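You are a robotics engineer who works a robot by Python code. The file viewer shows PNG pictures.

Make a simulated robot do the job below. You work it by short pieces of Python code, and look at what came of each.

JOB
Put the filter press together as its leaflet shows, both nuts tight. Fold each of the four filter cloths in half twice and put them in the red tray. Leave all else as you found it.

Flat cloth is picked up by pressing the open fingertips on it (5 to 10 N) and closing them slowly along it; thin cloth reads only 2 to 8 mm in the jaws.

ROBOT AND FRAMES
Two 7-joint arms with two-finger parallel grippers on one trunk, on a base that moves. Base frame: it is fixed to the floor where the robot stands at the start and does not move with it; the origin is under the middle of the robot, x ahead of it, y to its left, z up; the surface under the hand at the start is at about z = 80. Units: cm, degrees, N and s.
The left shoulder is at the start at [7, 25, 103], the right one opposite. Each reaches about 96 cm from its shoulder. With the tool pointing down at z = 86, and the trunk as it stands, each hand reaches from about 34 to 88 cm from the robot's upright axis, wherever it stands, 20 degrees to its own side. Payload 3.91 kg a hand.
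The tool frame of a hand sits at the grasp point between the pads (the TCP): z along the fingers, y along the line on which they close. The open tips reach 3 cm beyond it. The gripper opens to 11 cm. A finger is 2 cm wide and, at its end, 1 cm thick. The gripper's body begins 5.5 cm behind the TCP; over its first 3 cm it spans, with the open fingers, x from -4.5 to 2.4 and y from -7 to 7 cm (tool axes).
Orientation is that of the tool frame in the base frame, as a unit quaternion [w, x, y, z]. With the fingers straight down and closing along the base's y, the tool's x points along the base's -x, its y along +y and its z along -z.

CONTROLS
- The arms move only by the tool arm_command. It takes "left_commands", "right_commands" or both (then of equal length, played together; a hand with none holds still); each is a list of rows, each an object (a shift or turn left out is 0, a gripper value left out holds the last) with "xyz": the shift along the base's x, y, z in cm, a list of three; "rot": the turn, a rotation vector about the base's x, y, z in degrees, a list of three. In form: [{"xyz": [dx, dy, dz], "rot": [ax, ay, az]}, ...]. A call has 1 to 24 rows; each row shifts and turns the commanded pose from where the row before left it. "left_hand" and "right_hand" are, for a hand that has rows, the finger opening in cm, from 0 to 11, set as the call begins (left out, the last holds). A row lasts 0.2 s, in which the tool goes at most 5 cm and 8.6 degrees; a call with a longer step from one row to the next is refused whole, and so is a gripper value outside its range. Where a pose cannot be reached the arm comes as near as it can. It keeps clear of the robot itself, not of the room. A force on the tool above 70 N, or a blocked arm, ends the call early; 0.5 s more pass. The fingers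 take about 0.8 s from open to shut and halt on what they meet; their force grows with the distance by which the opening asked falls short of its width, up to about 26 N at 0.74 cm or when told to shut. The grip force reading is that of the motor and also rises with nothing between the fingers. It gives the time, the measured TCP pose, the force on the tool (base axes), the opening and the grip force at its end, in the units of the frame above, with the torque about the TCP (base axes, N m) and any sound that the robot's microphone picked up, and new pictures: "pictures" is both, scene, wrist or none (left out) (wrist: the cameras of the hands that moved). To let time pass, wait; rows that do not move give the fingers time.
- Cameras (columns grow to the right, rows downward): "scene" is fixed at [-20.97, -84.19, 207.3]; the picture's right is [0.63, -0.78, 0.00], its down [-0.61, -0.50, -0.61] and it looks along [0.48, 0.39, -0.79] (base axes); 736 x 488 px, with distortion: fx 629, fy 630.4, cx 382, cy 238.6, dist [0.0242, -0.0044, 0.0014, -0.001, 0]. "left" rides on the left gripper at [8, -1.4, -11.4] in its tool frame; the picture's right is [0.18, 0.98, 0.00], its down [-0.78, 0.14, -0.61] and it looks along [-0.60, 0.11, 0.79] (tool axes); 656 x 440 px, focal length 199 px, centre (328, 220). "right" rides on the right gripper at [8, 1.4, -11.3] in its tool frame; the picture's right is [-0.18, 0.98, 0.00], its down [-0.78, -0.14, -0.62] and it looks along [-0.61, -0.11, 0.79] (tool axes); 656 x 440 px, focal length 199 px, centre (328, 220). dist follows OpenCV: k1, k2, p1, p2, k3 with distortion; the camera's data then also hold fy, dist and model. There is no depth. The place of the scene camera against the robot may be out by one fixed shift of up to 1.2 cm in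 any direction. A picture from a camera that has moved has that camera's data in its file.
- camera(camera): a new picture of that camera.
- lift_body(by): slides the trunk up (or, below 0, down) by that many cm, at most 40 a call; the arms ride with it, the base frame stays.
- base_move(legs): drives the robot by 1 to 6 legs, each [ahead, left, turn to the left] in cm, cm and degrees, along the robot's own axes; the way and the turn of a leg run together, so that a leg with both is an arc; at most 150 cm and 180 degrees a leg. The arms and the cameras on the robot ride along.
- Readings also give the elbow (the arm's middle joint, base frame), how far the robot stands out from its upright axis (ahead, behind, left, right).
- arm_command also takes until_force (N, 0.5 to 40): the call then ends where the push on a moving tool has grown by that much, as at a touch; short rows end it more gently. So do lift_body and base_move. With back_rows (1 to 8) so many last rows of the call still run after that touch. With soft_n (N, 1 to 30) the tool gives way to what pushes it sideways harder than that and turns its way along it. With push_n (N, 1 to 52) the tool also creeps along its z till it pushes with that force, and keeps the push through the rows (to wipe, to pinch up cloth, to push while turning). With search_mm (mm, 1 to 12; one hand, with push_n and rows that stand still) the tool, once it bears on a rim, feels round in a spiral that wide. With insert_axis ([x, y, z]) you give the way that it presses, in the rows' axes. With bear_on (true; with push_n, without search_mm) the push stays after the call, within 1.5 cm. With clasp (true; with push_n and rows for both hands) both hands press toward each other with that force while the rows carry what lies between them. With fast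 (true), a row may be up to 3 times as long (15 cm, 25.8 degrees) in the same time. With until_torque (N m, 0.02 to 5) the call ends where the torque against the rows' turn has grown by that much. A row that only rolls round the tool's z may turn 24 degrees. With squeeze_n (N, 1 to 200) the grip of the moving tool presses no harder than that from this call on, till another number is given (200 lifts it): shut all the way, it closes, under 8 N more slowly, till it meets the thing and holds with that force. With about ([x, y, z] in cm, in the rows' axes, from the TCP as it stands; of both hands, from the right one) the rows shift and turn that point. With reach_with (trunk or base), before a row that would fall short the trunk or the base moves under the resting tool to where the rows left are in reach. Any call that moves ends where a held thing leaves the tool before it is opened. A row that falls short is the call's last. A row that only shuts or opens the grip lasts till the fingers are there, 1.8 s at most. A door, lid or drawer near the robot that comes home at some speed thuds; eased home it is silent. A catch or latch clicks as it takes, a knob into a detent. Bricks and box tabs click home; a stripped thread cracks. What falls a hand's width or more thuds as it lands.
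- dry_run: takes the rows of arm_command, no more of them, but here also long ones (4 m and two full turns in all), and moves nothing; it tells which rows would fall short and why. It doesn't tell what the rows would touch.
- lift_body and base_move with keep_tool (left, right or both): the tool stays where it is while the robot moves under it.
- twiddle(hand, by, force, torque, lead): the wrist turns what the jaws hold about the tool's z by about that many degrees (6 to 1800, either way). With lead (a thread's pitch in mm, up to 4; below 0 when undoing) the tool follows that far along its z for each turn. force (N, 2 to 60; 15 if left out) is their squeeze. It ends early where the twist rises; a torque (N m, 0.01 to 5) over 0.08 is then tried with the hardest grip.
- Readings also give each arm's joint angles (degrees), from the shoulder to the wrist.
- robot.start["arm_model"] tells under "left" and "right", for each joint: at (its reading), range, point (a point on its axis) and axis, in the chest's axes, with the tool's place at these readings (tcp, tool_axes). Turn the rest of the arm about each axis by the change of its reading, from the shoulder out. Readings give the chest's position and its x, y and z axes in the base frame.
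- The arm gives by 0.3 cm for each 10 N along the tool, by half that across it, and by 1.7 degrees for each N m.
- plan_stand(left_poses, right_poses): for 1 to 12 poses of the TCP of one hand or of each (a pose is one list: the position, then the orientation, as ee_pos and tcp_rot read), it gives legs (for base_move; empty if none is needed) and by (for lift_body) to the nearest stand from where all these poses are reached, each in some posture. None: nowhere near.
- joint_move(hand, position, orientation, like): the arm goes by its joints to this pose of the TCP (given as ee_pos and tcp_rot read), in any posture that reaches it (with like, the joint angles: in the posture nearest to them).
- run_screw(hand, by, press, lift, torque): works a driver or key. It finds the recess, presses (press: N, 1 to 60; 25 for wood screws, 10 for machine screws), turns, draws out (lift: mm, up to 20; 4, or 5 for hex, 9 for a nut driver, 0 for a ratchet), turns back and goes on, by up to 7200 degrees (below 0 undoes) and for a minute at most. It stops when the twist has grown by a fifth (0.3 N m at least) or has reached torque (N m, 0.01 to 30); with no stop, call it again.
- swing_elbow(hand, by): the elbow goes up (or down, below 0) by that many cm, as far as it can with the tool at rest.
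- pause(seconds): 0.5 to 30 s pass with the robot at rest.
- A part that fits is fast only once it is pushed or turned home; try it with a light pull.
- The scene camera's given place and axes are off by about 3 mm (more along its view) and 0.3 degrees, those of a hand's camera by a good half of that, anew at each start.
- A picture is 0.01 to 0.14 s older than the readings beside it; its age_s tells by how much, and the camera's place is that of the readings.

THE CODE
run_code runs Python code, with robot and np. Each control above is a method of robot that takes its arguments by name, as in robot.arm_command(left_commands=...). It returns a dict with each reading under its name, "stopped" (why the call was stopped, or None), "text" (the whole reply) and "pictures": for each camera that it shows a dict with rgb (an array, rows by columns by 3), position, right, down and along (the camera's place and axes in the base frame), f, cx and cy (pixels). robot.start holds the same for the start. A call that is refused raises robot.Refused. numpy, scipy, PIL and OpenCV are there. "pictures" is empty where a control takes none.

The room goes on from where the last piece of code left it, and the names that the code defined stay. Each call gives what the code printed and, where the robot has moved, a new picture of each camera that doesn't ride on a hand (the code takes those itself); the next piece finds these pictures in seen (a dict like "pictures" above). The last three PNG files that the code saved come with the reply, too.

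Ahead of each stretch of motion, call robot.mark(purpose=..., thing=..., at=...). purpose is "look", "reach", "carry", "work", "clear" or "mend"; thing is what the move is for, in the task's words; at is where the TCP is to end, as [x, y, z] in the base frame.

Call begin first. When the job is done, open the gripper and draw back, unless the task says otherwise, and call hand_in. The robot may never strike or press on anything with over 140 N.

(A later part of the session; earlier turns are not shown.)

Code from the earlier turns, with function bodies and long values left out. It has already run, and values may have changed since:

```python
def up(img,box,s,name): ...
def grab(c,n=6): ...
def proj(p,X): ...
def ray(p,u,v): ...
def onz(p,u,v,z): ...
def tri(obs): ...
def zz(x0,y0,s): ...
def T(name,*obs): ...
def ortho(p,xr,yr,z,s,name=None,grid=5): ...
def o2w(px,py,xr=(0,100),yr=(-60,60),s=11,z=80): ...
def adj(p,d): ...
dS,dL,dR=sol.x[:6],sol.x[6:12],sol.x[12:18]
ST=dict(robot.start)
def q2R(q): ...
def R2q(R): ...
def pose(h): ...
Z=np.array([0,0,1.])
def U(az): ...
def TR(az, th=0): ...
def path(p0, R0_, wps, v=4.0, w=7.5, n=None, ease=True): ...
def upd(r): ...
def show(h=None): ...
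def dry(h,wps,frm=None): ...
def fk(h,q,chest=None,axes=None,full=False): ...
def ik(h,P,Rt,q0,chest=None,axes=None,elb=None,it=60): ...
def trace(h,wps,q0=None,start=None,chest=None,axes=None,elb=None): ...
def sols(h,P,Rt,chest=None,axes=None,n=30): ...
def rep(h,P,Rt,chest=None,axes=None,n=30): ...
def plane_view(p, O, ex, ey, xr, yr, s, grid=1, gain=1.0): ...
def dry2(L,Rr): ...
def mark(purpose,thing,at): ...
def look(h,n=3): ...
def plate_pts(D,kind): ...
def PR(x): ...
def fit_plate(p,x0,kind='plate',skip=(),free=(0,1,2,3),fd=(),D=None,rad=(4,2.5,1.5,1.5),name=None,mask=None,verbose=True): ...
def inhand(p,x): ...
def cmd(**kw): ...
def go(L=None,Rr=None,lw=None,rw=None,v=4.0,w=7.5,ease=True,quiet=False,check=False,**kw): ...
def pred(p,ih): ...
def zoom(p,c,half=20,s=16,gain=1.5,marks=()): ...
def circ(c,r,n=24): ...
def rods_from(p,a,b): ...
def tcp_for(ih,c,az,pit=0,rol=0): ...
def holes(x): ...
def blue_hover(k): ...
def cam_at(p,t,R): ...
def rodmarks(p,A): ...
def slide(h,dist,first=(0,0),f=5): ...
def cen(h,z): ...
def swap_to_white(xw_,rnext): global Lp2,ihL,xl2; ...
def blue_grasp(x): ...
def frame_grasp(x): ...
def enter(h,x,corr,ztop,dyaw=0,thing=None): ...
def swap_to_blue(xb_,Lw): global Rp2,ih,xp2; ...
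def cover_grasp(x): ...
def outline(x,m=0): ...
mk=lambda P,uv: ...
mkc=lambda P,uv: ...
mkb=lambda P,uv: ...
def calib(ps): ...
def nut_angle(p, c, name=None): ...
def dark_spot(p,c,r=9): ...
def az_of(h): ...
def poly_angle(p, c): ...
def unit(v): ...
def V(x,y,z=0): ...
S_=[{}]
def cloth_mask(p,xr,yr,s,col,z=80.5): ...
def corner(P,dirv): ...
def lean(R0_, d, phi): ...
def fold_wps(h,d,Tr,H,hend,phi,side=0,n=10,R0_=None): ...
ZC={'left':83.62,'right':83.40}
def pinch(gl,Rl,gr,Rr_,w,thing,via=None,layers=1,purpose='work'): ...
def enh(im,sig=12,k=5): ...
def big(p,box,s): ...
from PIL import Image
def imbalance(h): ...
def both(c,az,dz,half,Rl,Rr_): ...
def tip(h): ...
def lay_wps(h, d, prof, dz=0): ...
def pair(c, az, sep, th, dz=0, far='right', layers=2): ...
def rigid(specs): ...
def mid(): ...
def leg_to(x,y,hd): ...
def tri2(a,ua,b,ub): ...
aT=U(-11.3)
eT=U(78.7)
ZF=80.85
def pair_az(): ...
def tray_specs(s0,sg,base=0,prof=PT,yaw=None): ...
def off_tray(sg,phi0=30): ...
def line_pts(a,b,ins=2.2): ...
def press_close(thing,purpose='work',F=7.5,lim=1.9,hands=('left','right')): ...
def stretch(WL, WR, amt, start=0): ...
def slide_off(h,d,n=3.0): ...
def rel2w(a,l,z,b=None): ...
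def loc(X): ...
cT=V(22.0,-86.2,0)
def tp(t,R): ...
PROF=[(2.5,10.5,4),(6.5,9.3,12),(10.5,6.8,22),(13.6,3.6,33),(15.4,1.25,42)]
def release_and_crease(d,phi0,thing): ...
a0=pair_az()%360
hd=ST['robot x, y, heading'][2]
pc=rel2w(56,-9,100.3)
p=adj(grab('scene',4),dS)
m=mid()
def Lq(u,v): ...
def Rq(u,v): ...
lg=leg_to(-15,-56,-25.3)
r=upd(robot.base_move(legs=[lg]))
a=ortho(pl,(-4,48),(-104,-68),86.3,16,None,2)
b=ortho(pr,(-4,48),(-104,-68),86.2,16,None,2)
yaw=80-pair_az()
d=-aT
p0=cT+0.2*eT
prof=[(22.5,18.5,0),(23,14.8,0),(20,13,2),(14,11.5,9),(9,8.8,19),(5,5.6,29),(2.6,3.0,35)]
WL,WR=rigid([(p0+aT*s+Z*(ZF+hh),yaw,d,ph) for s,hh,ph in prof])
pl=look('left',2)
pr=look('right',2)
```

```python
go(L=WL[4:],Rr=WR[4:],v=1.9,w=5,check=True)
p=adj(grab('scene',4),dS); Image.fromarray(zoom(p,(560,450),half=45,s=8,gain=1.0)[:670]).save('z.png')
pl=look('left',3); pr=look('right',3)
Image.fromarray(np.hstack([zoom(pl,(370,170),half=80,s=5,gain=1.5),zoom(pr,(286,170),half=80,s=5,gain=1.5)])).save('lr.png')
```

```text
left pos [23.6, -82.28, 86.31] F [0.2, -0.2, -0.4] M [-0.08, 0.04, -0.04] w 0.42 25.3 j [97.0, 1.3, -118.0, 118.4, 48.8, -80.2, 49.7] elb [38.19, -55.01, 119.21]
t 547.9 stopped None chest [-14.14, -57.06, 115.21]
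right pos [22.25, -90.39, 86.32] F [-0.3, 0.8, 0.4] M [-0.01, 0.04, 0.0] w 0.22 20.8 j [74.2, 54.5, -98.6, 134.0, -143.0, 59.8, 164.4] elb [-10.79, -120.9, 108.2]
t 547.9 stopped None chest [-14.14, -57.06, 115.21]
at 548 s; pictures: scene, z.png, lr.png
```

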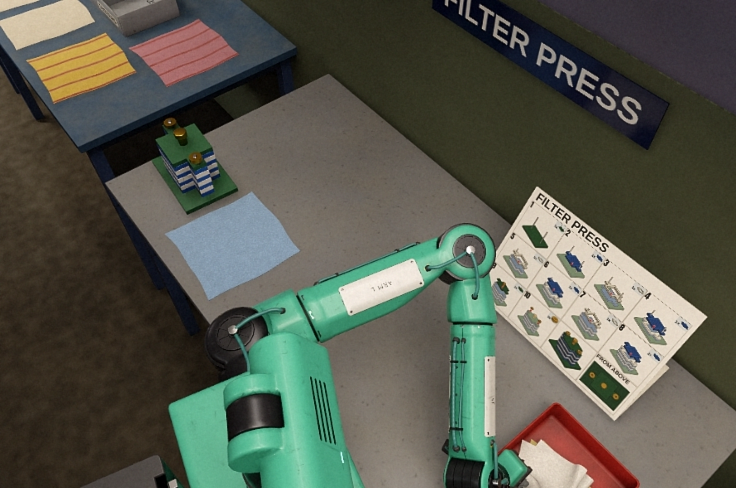

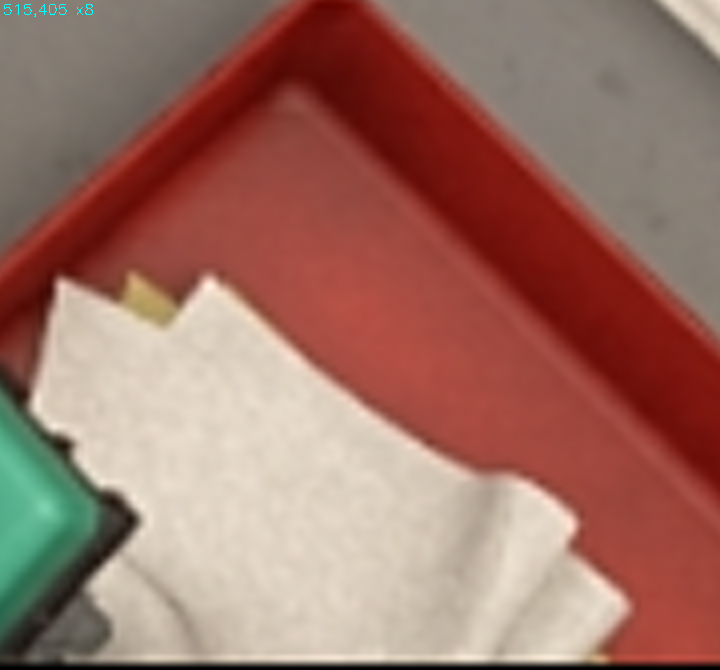

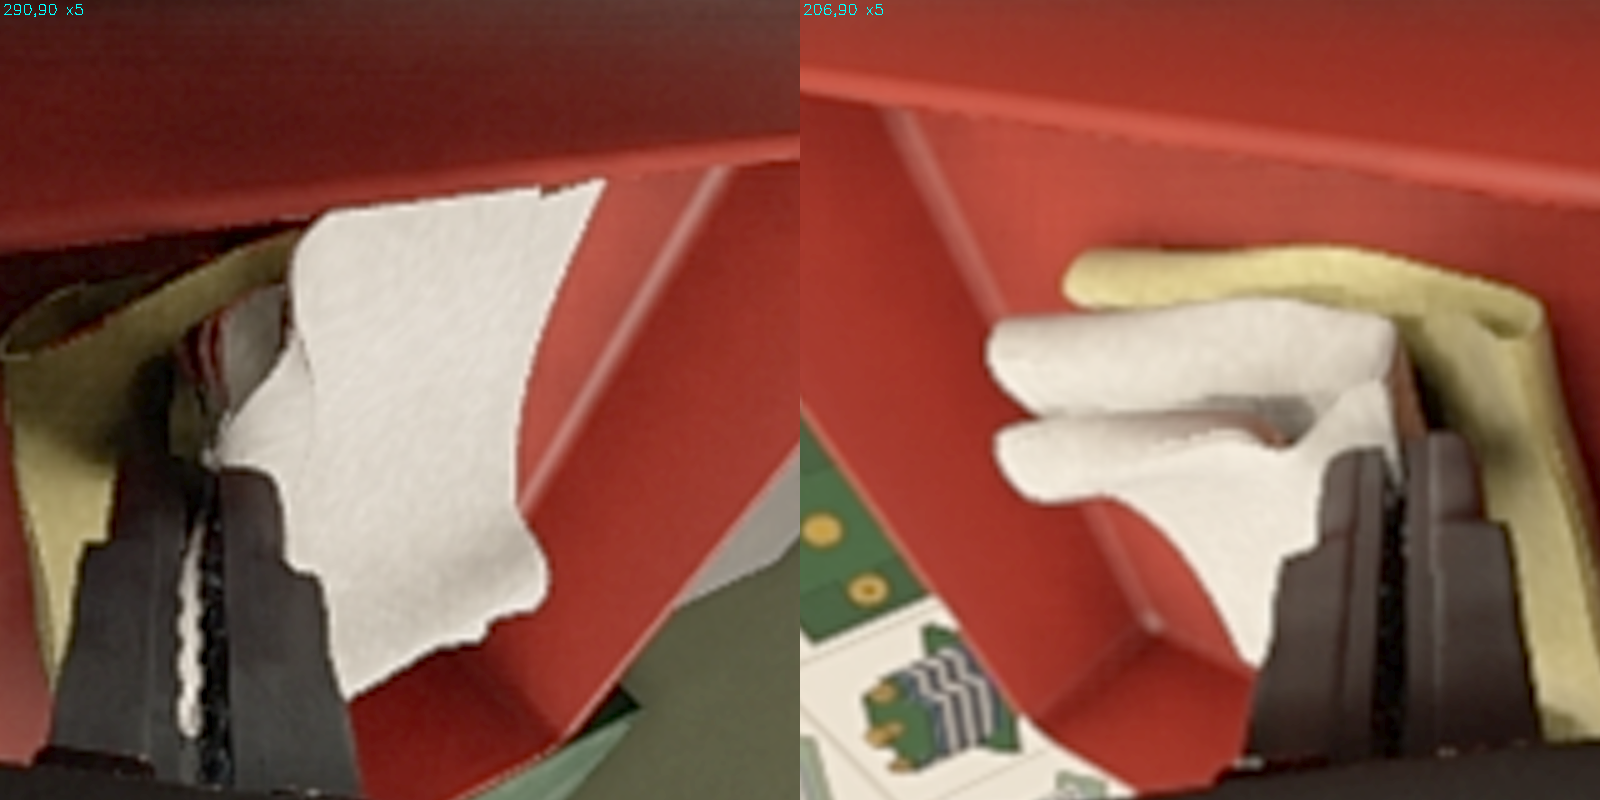

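```python
m=mid(); d=-aT
WL,WR=rigid([(m+d*2.2+Z*2.0,0,d,-10),(m+d*1.2+Z*4.5,0,d,-25),(m-d*0.5+Z*5,0,d,-35)]); print(dry2(WL,WR))
mark('clear','white filter cloth',WL[-1][0])
cmd(left_commands=S_,right_commands=S_,left_hand=1.5,right_hand=1.5)
go(L=WL,Rr=WR,v=2.5,w=7,check=True)
p=adj(grab('scene',4),dS)
pl=look('left',4); pr=look('right',4)
Image.fromarray(np.hstack([zoom(pl,(380,160),half=100,s=4,gain=1.2),zoom(pr,(280,160),half=100,s=4,gain=1.2)])).save('lr.png')
a=ortho(pl,(16,42),(-99,-73),83,24,None,2); b=ortho(pr,(16,42),(-99,-73),82.9,24,None,2)
Image.fromarray(np.hstack([a,b])).save('o.png')
```

```text
every row is in reach
left pos [25.71, -82.69, 92.01] F [-0.1, 0.3, -0.2] M [-0.06, 0.0, -0.01] w 1.54 0.0 j [95.2, 15.1, -102.5, 108.7, 87.8, -67.5, 18.6] elb [41.48, -46.1, 118.6]
t 555.8 stopped None chest [-14.14, -57.05, 115.41]
right pos [24.36, -90.83, 91.76] F [-0.1, 0.2, 0.2] M [-0.02, 0.0, 0.01] w 1.54 0.1 j [87.0, 44.9, -94.0, 116.3, -88.8, 76.5, 146.0] elb [-3.49, -119.28, 113.69]
t 555.8 stopped None chest [-14.14, -57.05, 115.41]
at 556 s; pictures: scene, lr.png, o.png
```

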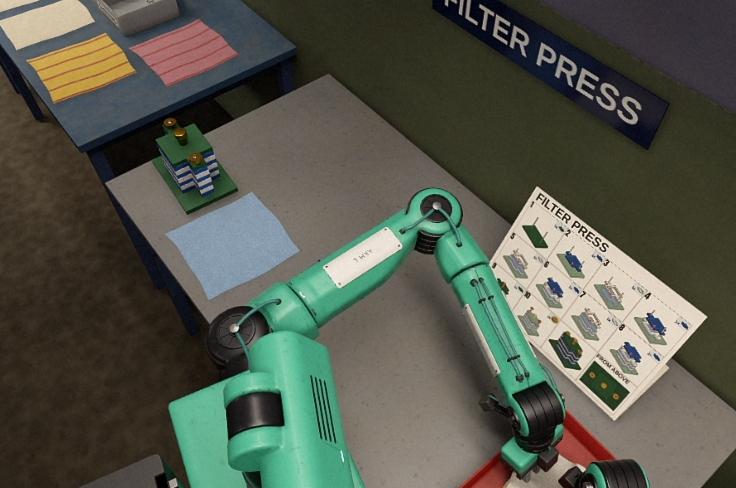

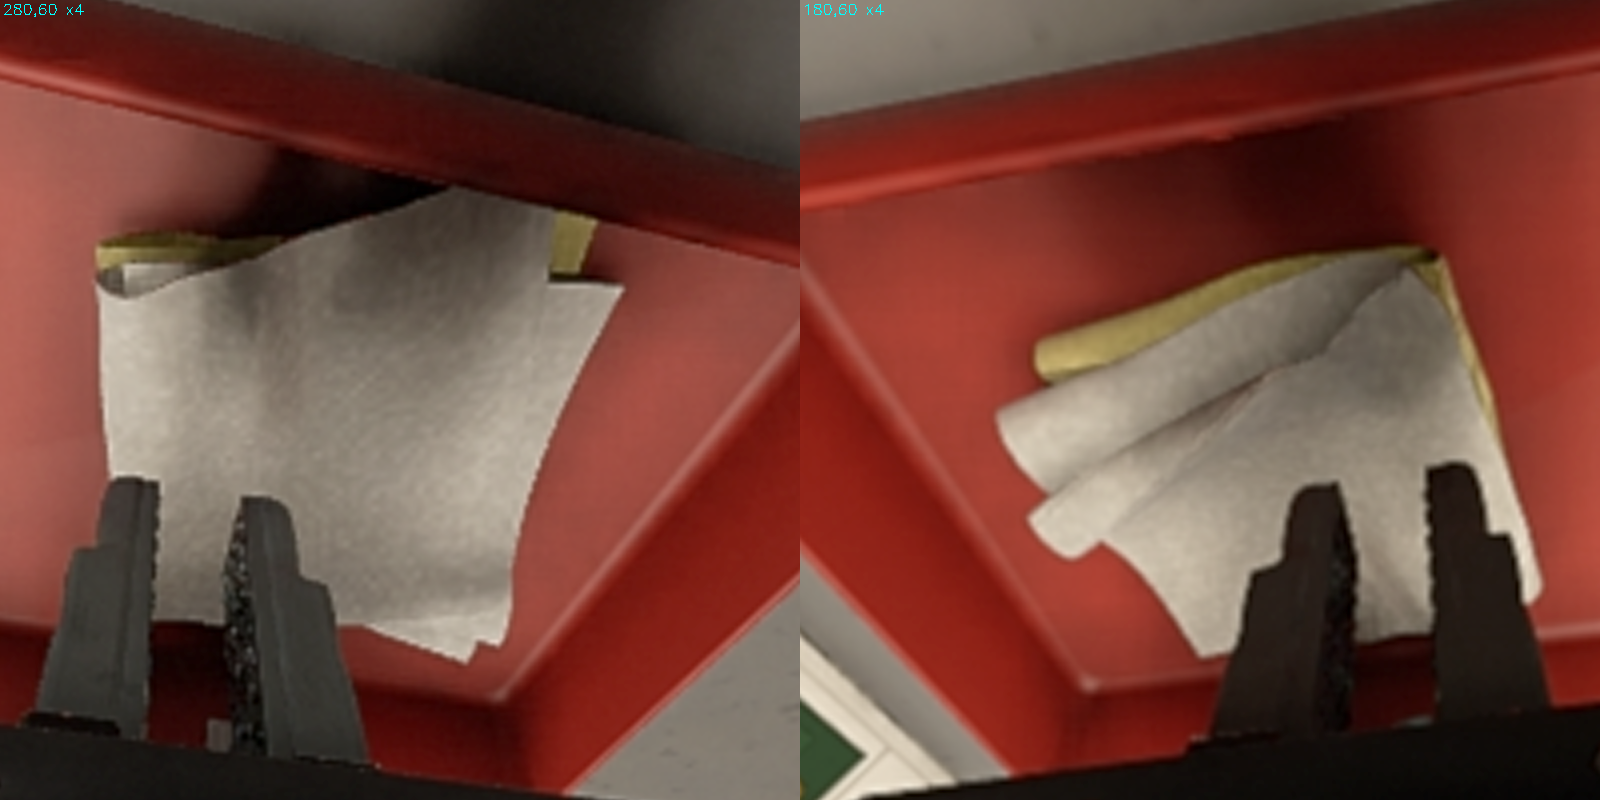

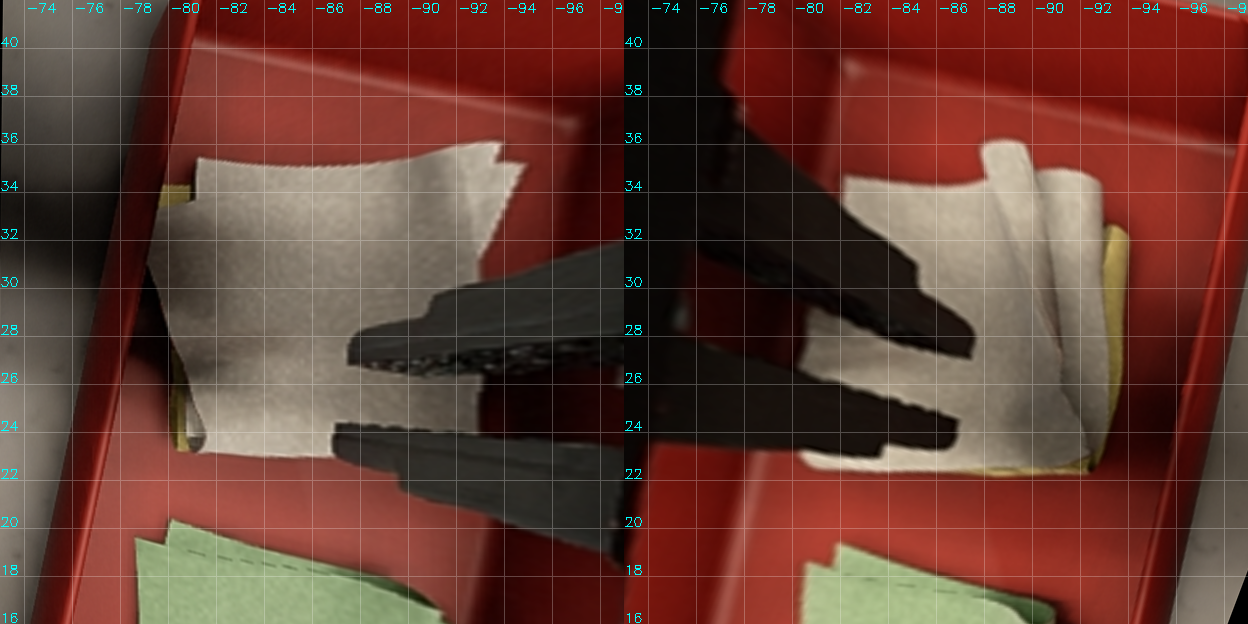

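```python
def Lq(u,v): return (pl,280+u/4,60+v/4)
def Rq(u,v): return (pr,180+(u-800)/4,60+v/4)
for n,o in [('T end',[Lq(503,643),Rq(1032,518)]),('T end top',[Lq(512,600),Rq(1075,555)]),('B end',[Lq(468,662),Rq(997,415)]),('Tinner',[Lq(624,287),Rq(1200,657)]),('nearL',[Lq(100,285),Rq(1538,598)])]:
    X,res=tri(o); print(n,np.round(X,1),res)
Image.fromarray(zoom(p,(545,460),half=40,s=9,gain=1.0)[:620]).save('z.png')
```

```text
T end [ 34.5 -90.9  85.2] [array([-2.9, -1.7]), array([-3.3,  1.9])]
T end top [ 34.4 -89.3  85. ] [array([-2.7, -1.5]), array([-2.8,  1.6])]
B end [ 34.2 -93.2  84. ] [array([-3.2, -1.8]), array([-4.3,  2.2])]
Tinner [ 35.5 -81.5  82.2] [array([-2.9, -1.1]), array([-1.7,  1. ])]
nearL [ 23.  -81.1  83.4] [array([-3.2, -0.4]), array([-2.3,  0.2])]
at 556 s; pictures: z.png
```

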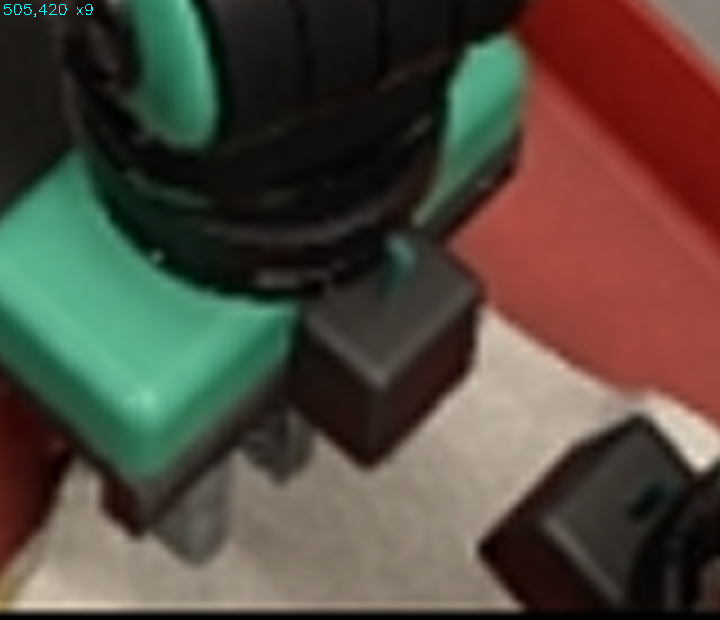

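```python
RL=pose('left')[1]; RR_=pose('right')[1]
WL=[tp((25,-82.8,86),RL),tp((24.4,-82.8,82.1),RL)]
WR=[tp((31.5,-87.5,87),RR_),tp((32.6,-86.8,83.7),RR_)]
WR2=[tp((32.5,-89.3,83.5),RR_),tp((32.4,-90.6,82.7),RR_)]
print(dry2(WL+WL[-1:]*2,WR+WR2))
mark('mend','white filter cloth',WR2[-1][0])
go(L=WL,Rr=WR,lw=0,rw=0,v=2.2,check=True)
go(Rr=WR2,v=0.8,check=True)
pl=look('left',4); pr=look('right',4)
Image.fromarray(np.hstack([zoom(pl,(390,170),half=100,s=4,gain=1.2),zoom(pr,(370,170),half=100,s=4,gain=1.2)])).save('lr.png')
```

```text
every row is in reach
left pos [24.52, -82.2, 85.06] F [0.1, 0.4, 0.1] M [-0.08, -0.01, 0.0] w 0.0 19.9 j [90.3, 13.7, -107.3, 108.6, 80.6, -63.6, 21.7] elb [41.41, -47.09, 114.62]
t 557.6 stopped None chest [-14.06, -57.03, 114.88]
right pos [32.48, -87.32, 86.62] F [-0.2, 0.3, 0.3] M [-0.04, 0.0, 0.01] w 0.06 0.0 j [84.2, 32.1, -96.4, 101.6, -90.8, 73.0, 144.2] elb [4.18, -114.9, 111.22]
t 557.6 stopped None chest [-14.06, -57.03, 114.88]
right pos [32.31, -91.13, 85.78] F [-0.4, 0.6, 1.1] M [-0.03, -0.03, 0.01] w 0.06 0.1 j [83.3, 35.7, -96.3, 100.2, -90.4, 72.7, 139.1] elb [2.0, -116.31, 110.8]
t 559.3 stopped None chest [-14.05, -57.03, 114.88]
at 559 s; pictures: scene, lr.png
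```

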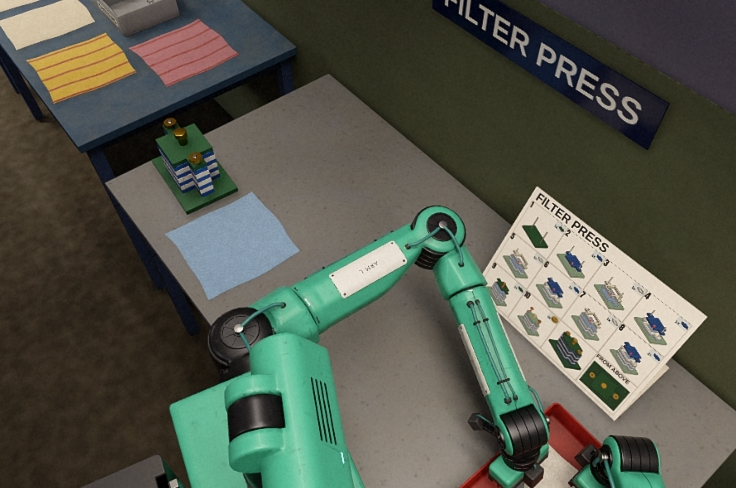

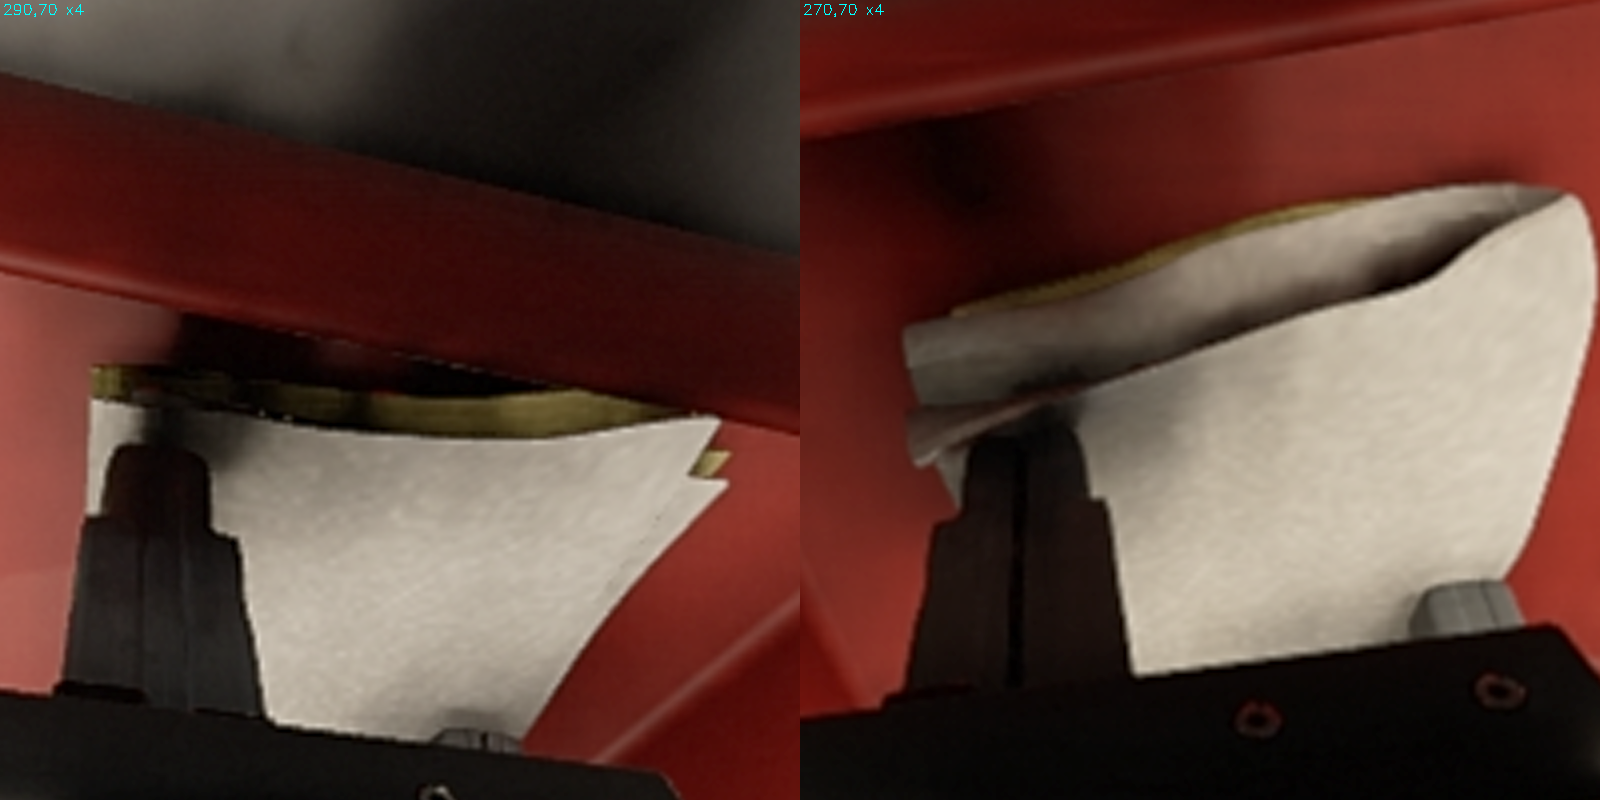

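```python
go(L=[tp((24.4,-82.8,81.9),RL)],Rr=[tp((32.4,-91.0,81.9),RR_)],v=0.5,quiet=True)
cmd(left_commands=S_*4,right_commands=S_*4,push_n=6); show()
WL=[(pose('left')[0]+4*Z,None),(V(28,-80,100.5),None)]; WR=[(pose('right')[0]+4*Z,None),(V(27.5,-90,100.5),None)]
mark('clear','white filter cloth',WL[-1][0])
go(L=WL,Rr=WR,v=3.2,check=True,quiet=True)
pl=look('left',4); pr=look('right',4)
Image.fromarray(np.hstack([zoom(pl,(310,125),half=100,s=4,gain=1.2),zoom(pr,(345,140),half=100,s=4,gain=1.2)])).save('lr.png')
a=ortho(pl,(2,42),(-99,-73),82.4,20,None,2); b=ortho(pr,(2,42),(-99,-73),82.3,20,None,2)
Image.fromarray(np.hstack([a,b])).save('o.png')
```

```text
left pos [24.52, -82.31, 84.48] F [-0.2, 0.9, 4.8] M [-0.05, -0.01, 0.0] w 0.0 20.2 j [89.8, 13.5, -107.6, 108.0, 80.0, -63.4, 21.6] elb [41.3, -47.29, 114.2]
right pos [32.33, -91.46, 84.59] F [-0.3, -0.1, 3.0] M [-0.09, 0.02, 0.01] w 0.06 0.0 j [82.4, 35.4, -96.8, 99.1, -91.0, 72.3, 137.9] elb [2.09, -116.22, 110.27]
t 561.5 stopped None chest [-14.11, -57.0, 114.89]
at 563 s; pictures: scene, lr.png, o.png
```

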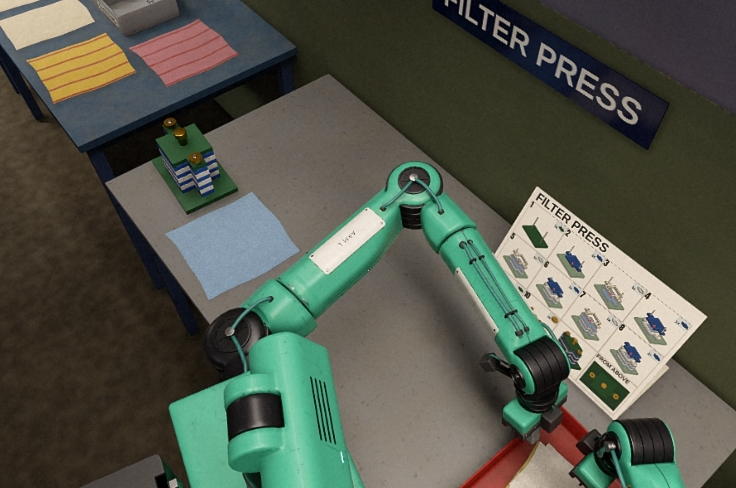

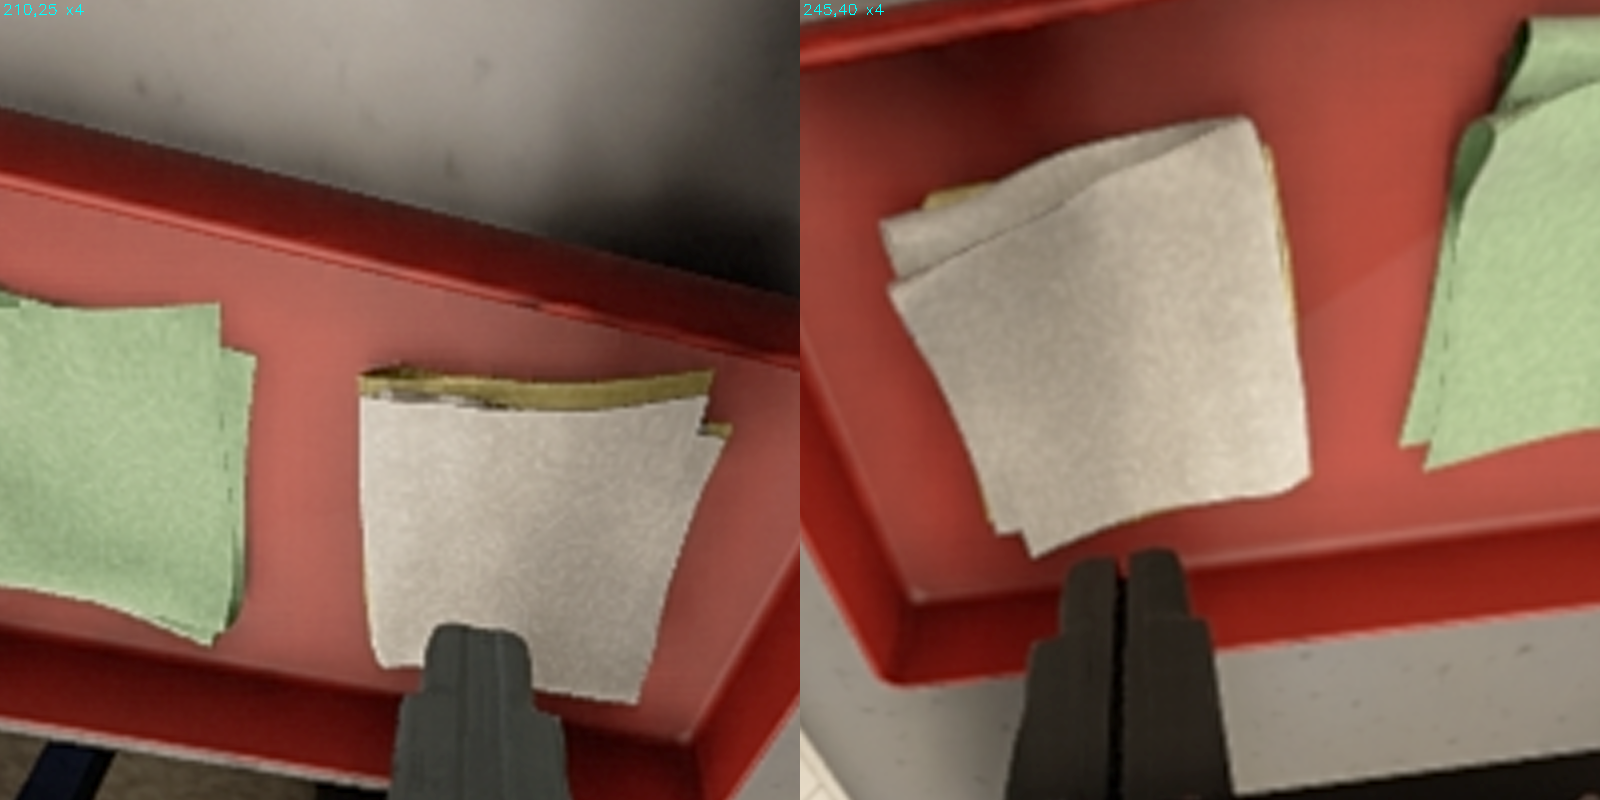

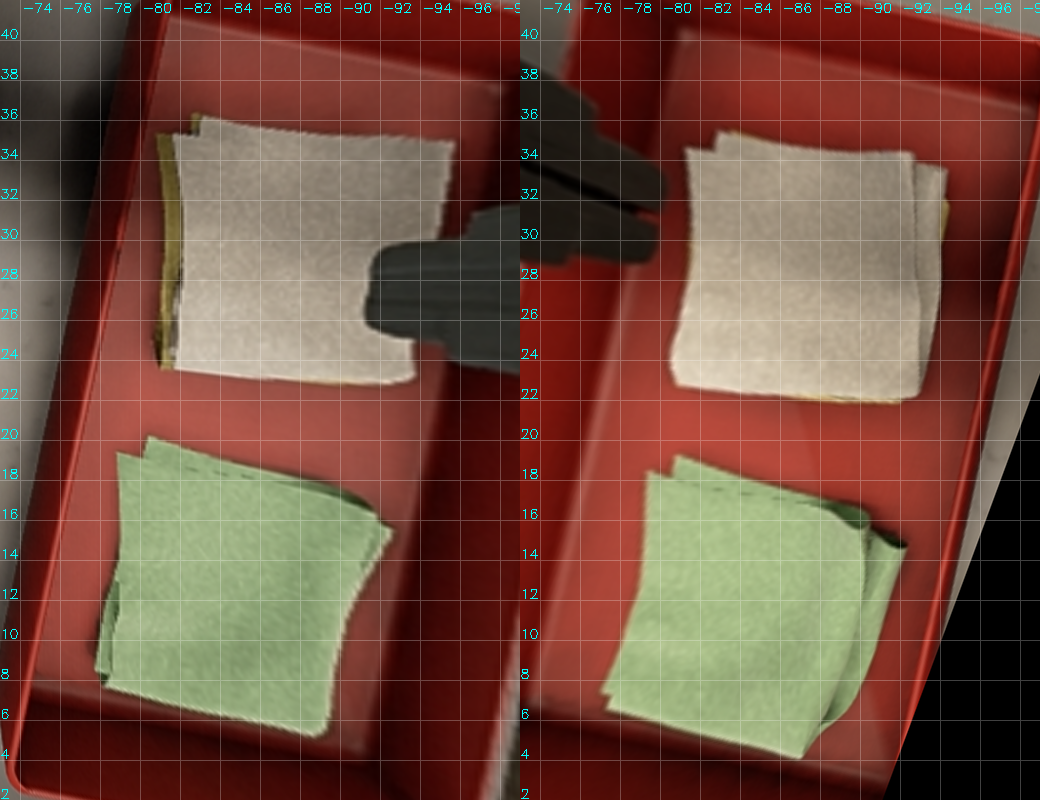

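```python
lg=leg_to(-19,13,-20); print(lg)
mark('reach','blue filter cloth',V(21,8,91))
r=upd(robot.base_move(legs=[lg])); print(r['stopped'],ST['robot x, y, heading']); show()
Bc=np.array([(46.5,14.3),(40,-9.6),(16,-3.5),(22.2,20.6)])
gf,gn,az=line_pts((Bc[0]+Bc[1])/2,(Bc[2]+Bc[3])/2); print(gf,gn,az)
pL,RL=pose('left'); pR,RR_=pose('right')
WL=[(V(22,3,97),TR(az+140,-3)),(gn+Z*91,TR(az+180))]; WR=[(V(35,-9,97),TR(az-42,-3)),(gf+Z*91,TR(az))]
print(dry2(WL+[(gn+Z*83.7,None)],WR+[(gf+Z*83.5,None)]))
```

```text
[-30.994027507904985, 62.716070718259296, 5.300000000000001]
None [-19.22, 13.8, -19.2]
left pos [25.26, -4.95, 100.31] F [0.1, 0.3, -0.2] M [-0.07, 0.03, 0.0] w 0.0 20.4 j [101.6, 20.9, -96.2, 110.8, 97.0, -73.9, 13.9] elb [34.61, 34.49, 122.5]
right pos [25.84, -14.91, 100.34] F [-0.4, 0.1, 0.3] M [-0.02, -0.04, 0.0] w 0.06 0.1 j [94.5, 40.6, -89.0, 111.2, -79.7, 84.1, 145.4] elb [0.78, -45.8, 117.6]
t 567.4 stopped None chest [-19.09, 13.33, 115.05]
[41.119  2.897  0.   ] [21.231  8.003  0.   ] -14.398517401612306
every row is in reach
at 567 s; pictures: scene
```

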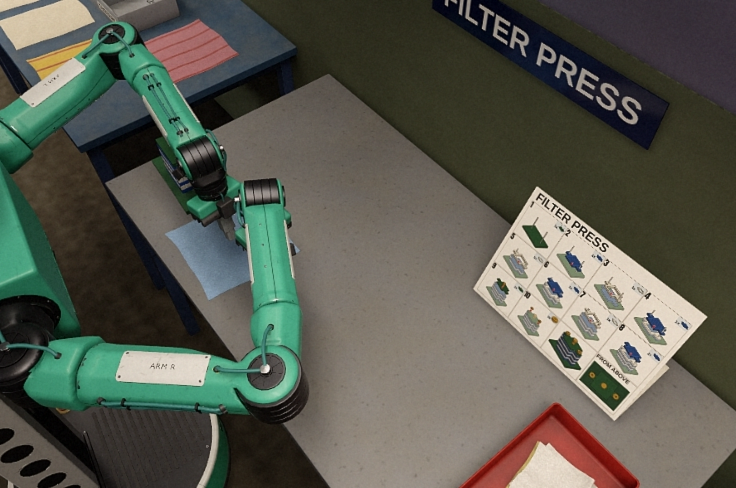

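```python
go(L=WL,Rr=WR,lw=4.2,rw=4.2,v=4,w=8,check=True)
p=adj(grab('scene',4),dS)
pl=look('left',3); pr=look('right',3)
a=ortho(pl,(12,50),(-13,25),80.57,19,None,2); b=ortho(pr,(12,50),(-13,25),80.35,19,None,2)
Image.fromarray((255*(np.hstack([a,b])/255.)**0.8).astype(np.uint8)).save('o.png')
```

```text
left pos [21.18, 7.99, 90.99] F [0.1, 0.3, -0.3] M [-0.05, 0.03, 0.0] w 4.19 0.1 j [100.0, 30.0, -109.0, 128.2, 88.0, -73.8, 101.8] elb [34.5, 40.8, 120.59]
t 571.0 stopped None chest [-19.02, 13.51, 115.09]
right pos [41.11, 3.04, 90.99] F [-0.2, 0.2, 0.2] M [-0.02, -0.03, 0.01] w 4.22 0.1 j [88.0, 2.4, -94.6, 74.3, -90.8, 84.8, 67.4] elb [16.81, -25.09, 113.61]
t 571.0 stopped None chest [-19.02, 13.51, 115.09]
at 571 s; pictures: scene, o.png
```

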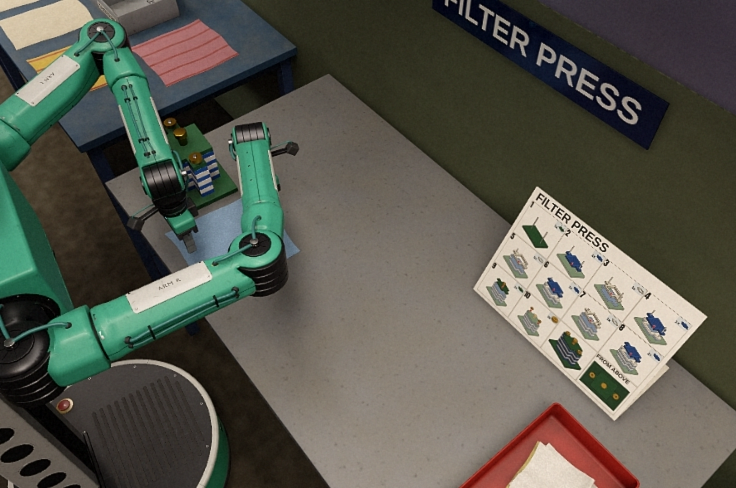

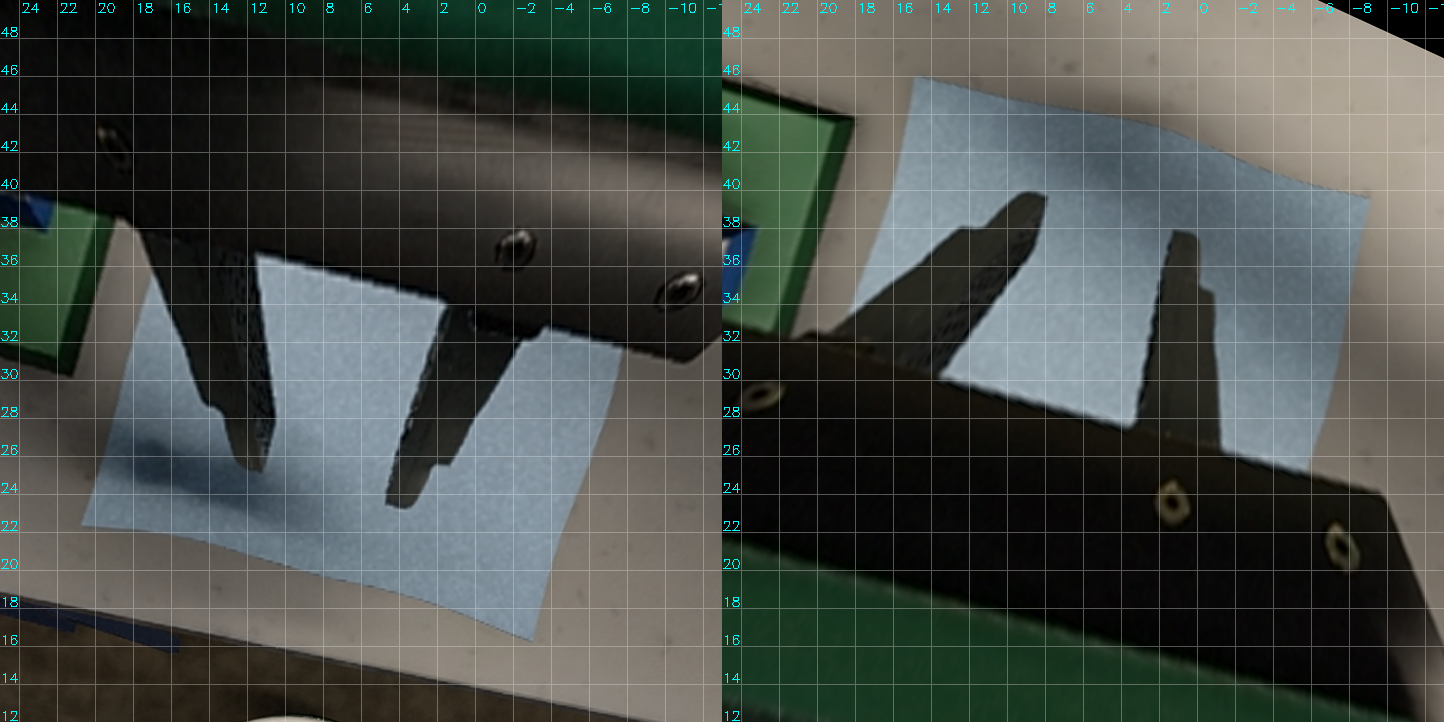

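```python
gn=V(22.0,8.35,ZC['left']+0.1); gf=V(41.45,3.45,ZC['right']+0.1); az=-14.2
mark('reach','blue filter cloth',gn)
go(L=[(gn+2*Z,TR(az+180)),(gn,None)],Rr=[(gf+2*Z,TR(az)),(gf,None)],v=3,quiet=True,check=True)
press_close('blue filter cloth')
pl=look('left',3); pr=look('right',3)
a=ortho(pl,(12,50),(-13,25),80.57,19,None,2); b=ortho(pr,(12,50),(-13,25),80.35,19,None,2)
Image.fromarray((255*(np.hstack([a,b])/255.)**0.8).astype(np.uint8)).save('o.png')
m=mid(); a0=pair_az()%360; print(m,a0)
z0=m[2]+0.12
for azn,p0 in [(172,V(34,-1,0)),(172,V(34,2,0)),(168,V(34,0,0))]:
    yaw=azn-a0; d=U(azn+90)
    sp=[(m+V(0,-0.3,5),0,None,0),(m+V(0.5,-2,11),yaw*0.4,None,0),(p0+Z*(z0+12.5),yaw,None,0)]
    sp2=[(p0+d*s+Z*(z0+hh),yaw,d,phi) for s,hh,phi in PROF]
    WL,WR=rigid(sp+sp2); print(azn,p0,dry2(WL,WR))
```

```text
imb {'left': [0.79, 9.1], 'right': [0.22, 8.4]}
left pos [21.94, 8.32, 83.33] F [0.6, 1.1, 10.0] M [-0.01, 0.02, -0.02] w 0.26 25.9 j [92.8, 29.2, -114.9, 124.6, 77.8, -69.5, 101.8] elb [34.9, 40.2, 115.91]
right pos [41.5, 3.44, 83.36] F [-0.9, 0.0, 5.8] M [-0.05, -0.05, 0.0] w 0.26 25.7 j [82.3, 0.4, -98.1, 69.9, -94.7, 79.8, 65.4] elb [16.9, -23.59, 109.39]
t 576.7 stopped None chest [-19.15, 13.55, 114.94]
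[31.726  5.876 80.295] 165.93135185549286
172 [34. -1.  0.] left hand would fall short: row 8 (row 8: joint 2, 6 at its end (1 is at the shoulder); short by 0.4 cm and 1.0 degrees; no clear posture reaches the last pose from here; it does with the base 10.0 cm ahead and 0.0 to the left; with reach_with the robot looks for a place from which the rows are in reach)
172 [34.  2.  0.] every row is in reach
168 [34.  0.  0.] every row is in reach
at 577 s; pictures: scene, o.png
```

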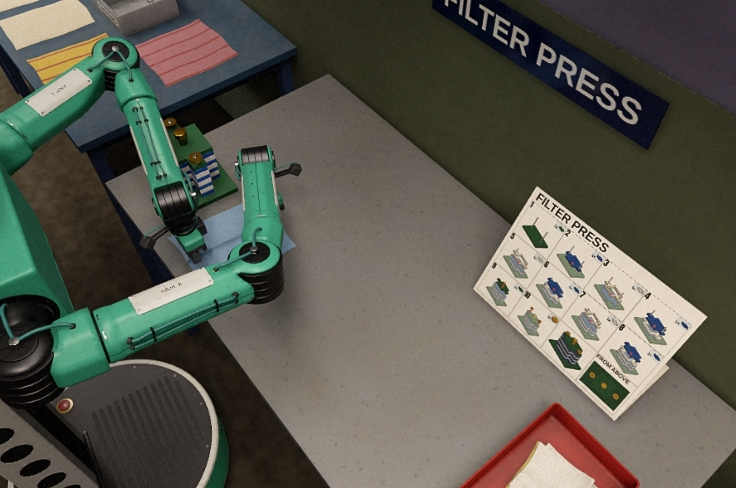

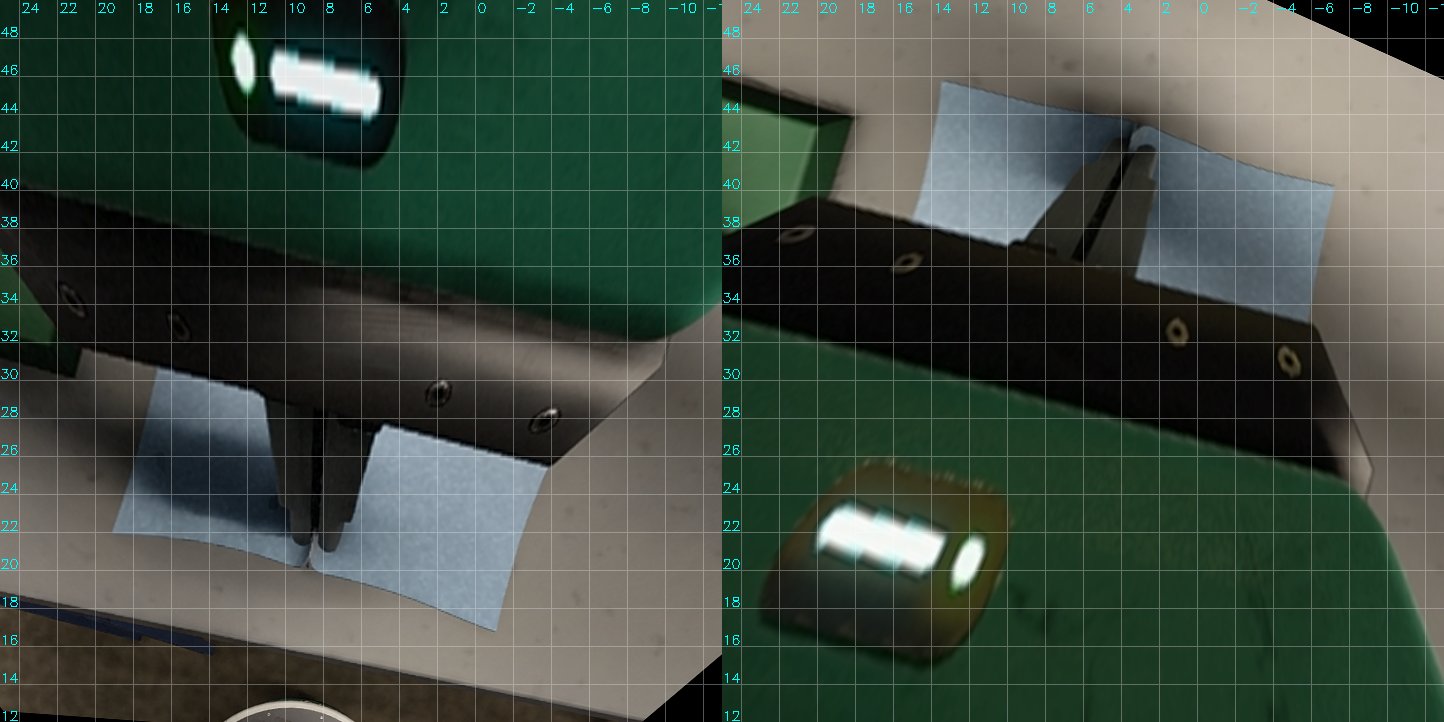

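```python
azn=172; p0=V(34.5,2.5,0); yaw=azn-a0; d=U(azn+90)
PB=[(2.5,10.5,3),(6.5,9.3,10),(10.5,6.8,19),(13.6,3.6,29),(15.4,1.25,37)]
sp=[(m+V(0,-0.2,5),0,None,0),(m+V(0.8,-1.2,11),yaw*0.4,None,0),(p0+Z*(z0+12.5),yaw,None,0)]
sp2=[(p0+d*s+Z*(z0+hh),yaw,d,phi) for s,hh,phi in PB]
WL,WR=rigid(sp+sp2); print(dry2(WL,WR))
mark('work','blue filter cloth',WL[-1][0])
go(L=WL[:3],Rr=WR[:3],v=2.6,w=6,check=True)
assert ST['left_elbow'][2]>119
pl=look('left',1); pr=look('right',1); hang=np.hstack([zoom(pl,(328,150),half=60,s=4,gain=1.4),zoom(pr,(328,150),half=60,s=4,gain=1.4)])
go(L=WL[3:],Rr=WR[3:],v=2.0,w=5,check=True)
p=adj(grab('scene',4),dS); Image.fromarray(zoom(p,proj(p,V(33,-8,82)),half=60,s=8,gain=1.0)).save('z.png')
pl=look('left',3); pr=look('right',3)
Image.fromarray(np.vstack([hang,np.hstack([zoom(pl,(346,160),half=80,s=3,gain=1.4),zoom(pr,(310,160),half=80,s=3,gain=1.4)])])).save('lr.png')
```

```text
every row is in reach
left pos [24.57, 3.94, 95.6] F [-0.1, 0.3, -0.7] M [-0.06, -0.03, -0.04] w 0.26 25.8 j [103.0, 26.8, -104.3, 119.5, 96.0, -77.3, 101.6] elb [34.41, 38.69, 122.92]
t 578.7 stopped None chest [-19.04, 13.53, 115.11]
right pos [44.5, 1.11, 95.63] F [-0.3, 0.5, 0.2] M [-0.06, -0.03, -0.02] w 0.26 26.4 j [91.2, 1.1, -92.3, 66.8, -88.2, 88.6, 54.6] elb [17.11, -24.19, 115.89]
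t 578.7 stopped None chest [-19.04, 13.53, 115.11]
left pos [22.1, -13.1, 84.06] F [-0.3, 0.3, -0.1] M [-0.08, 0.0, -0.03] w 0.26 26.5 j [91.1, -18.6, -117.3, 68.6, 104.4, -101.6, 95.0] elb [25.79, 9.09, 114.9]
t 582.7 stopped None chest [-19.1, 13.28, 115.03]
right pos [41.99, -16.06, 84.1] F [-0.2, 0.3, 0.4] M [-0.11, 0.0, -0.02] w 0.22 26.0 j [69.6, 28.7, -78.5, 72.2, -74.2, 67.8, 23.5] elb [5.31, -39.91, 102.91]
t 582.7 stopped None chest [-19.1, 13.28, 115.03]
at 583 s; pictures: scene, z.png, lr.png
```

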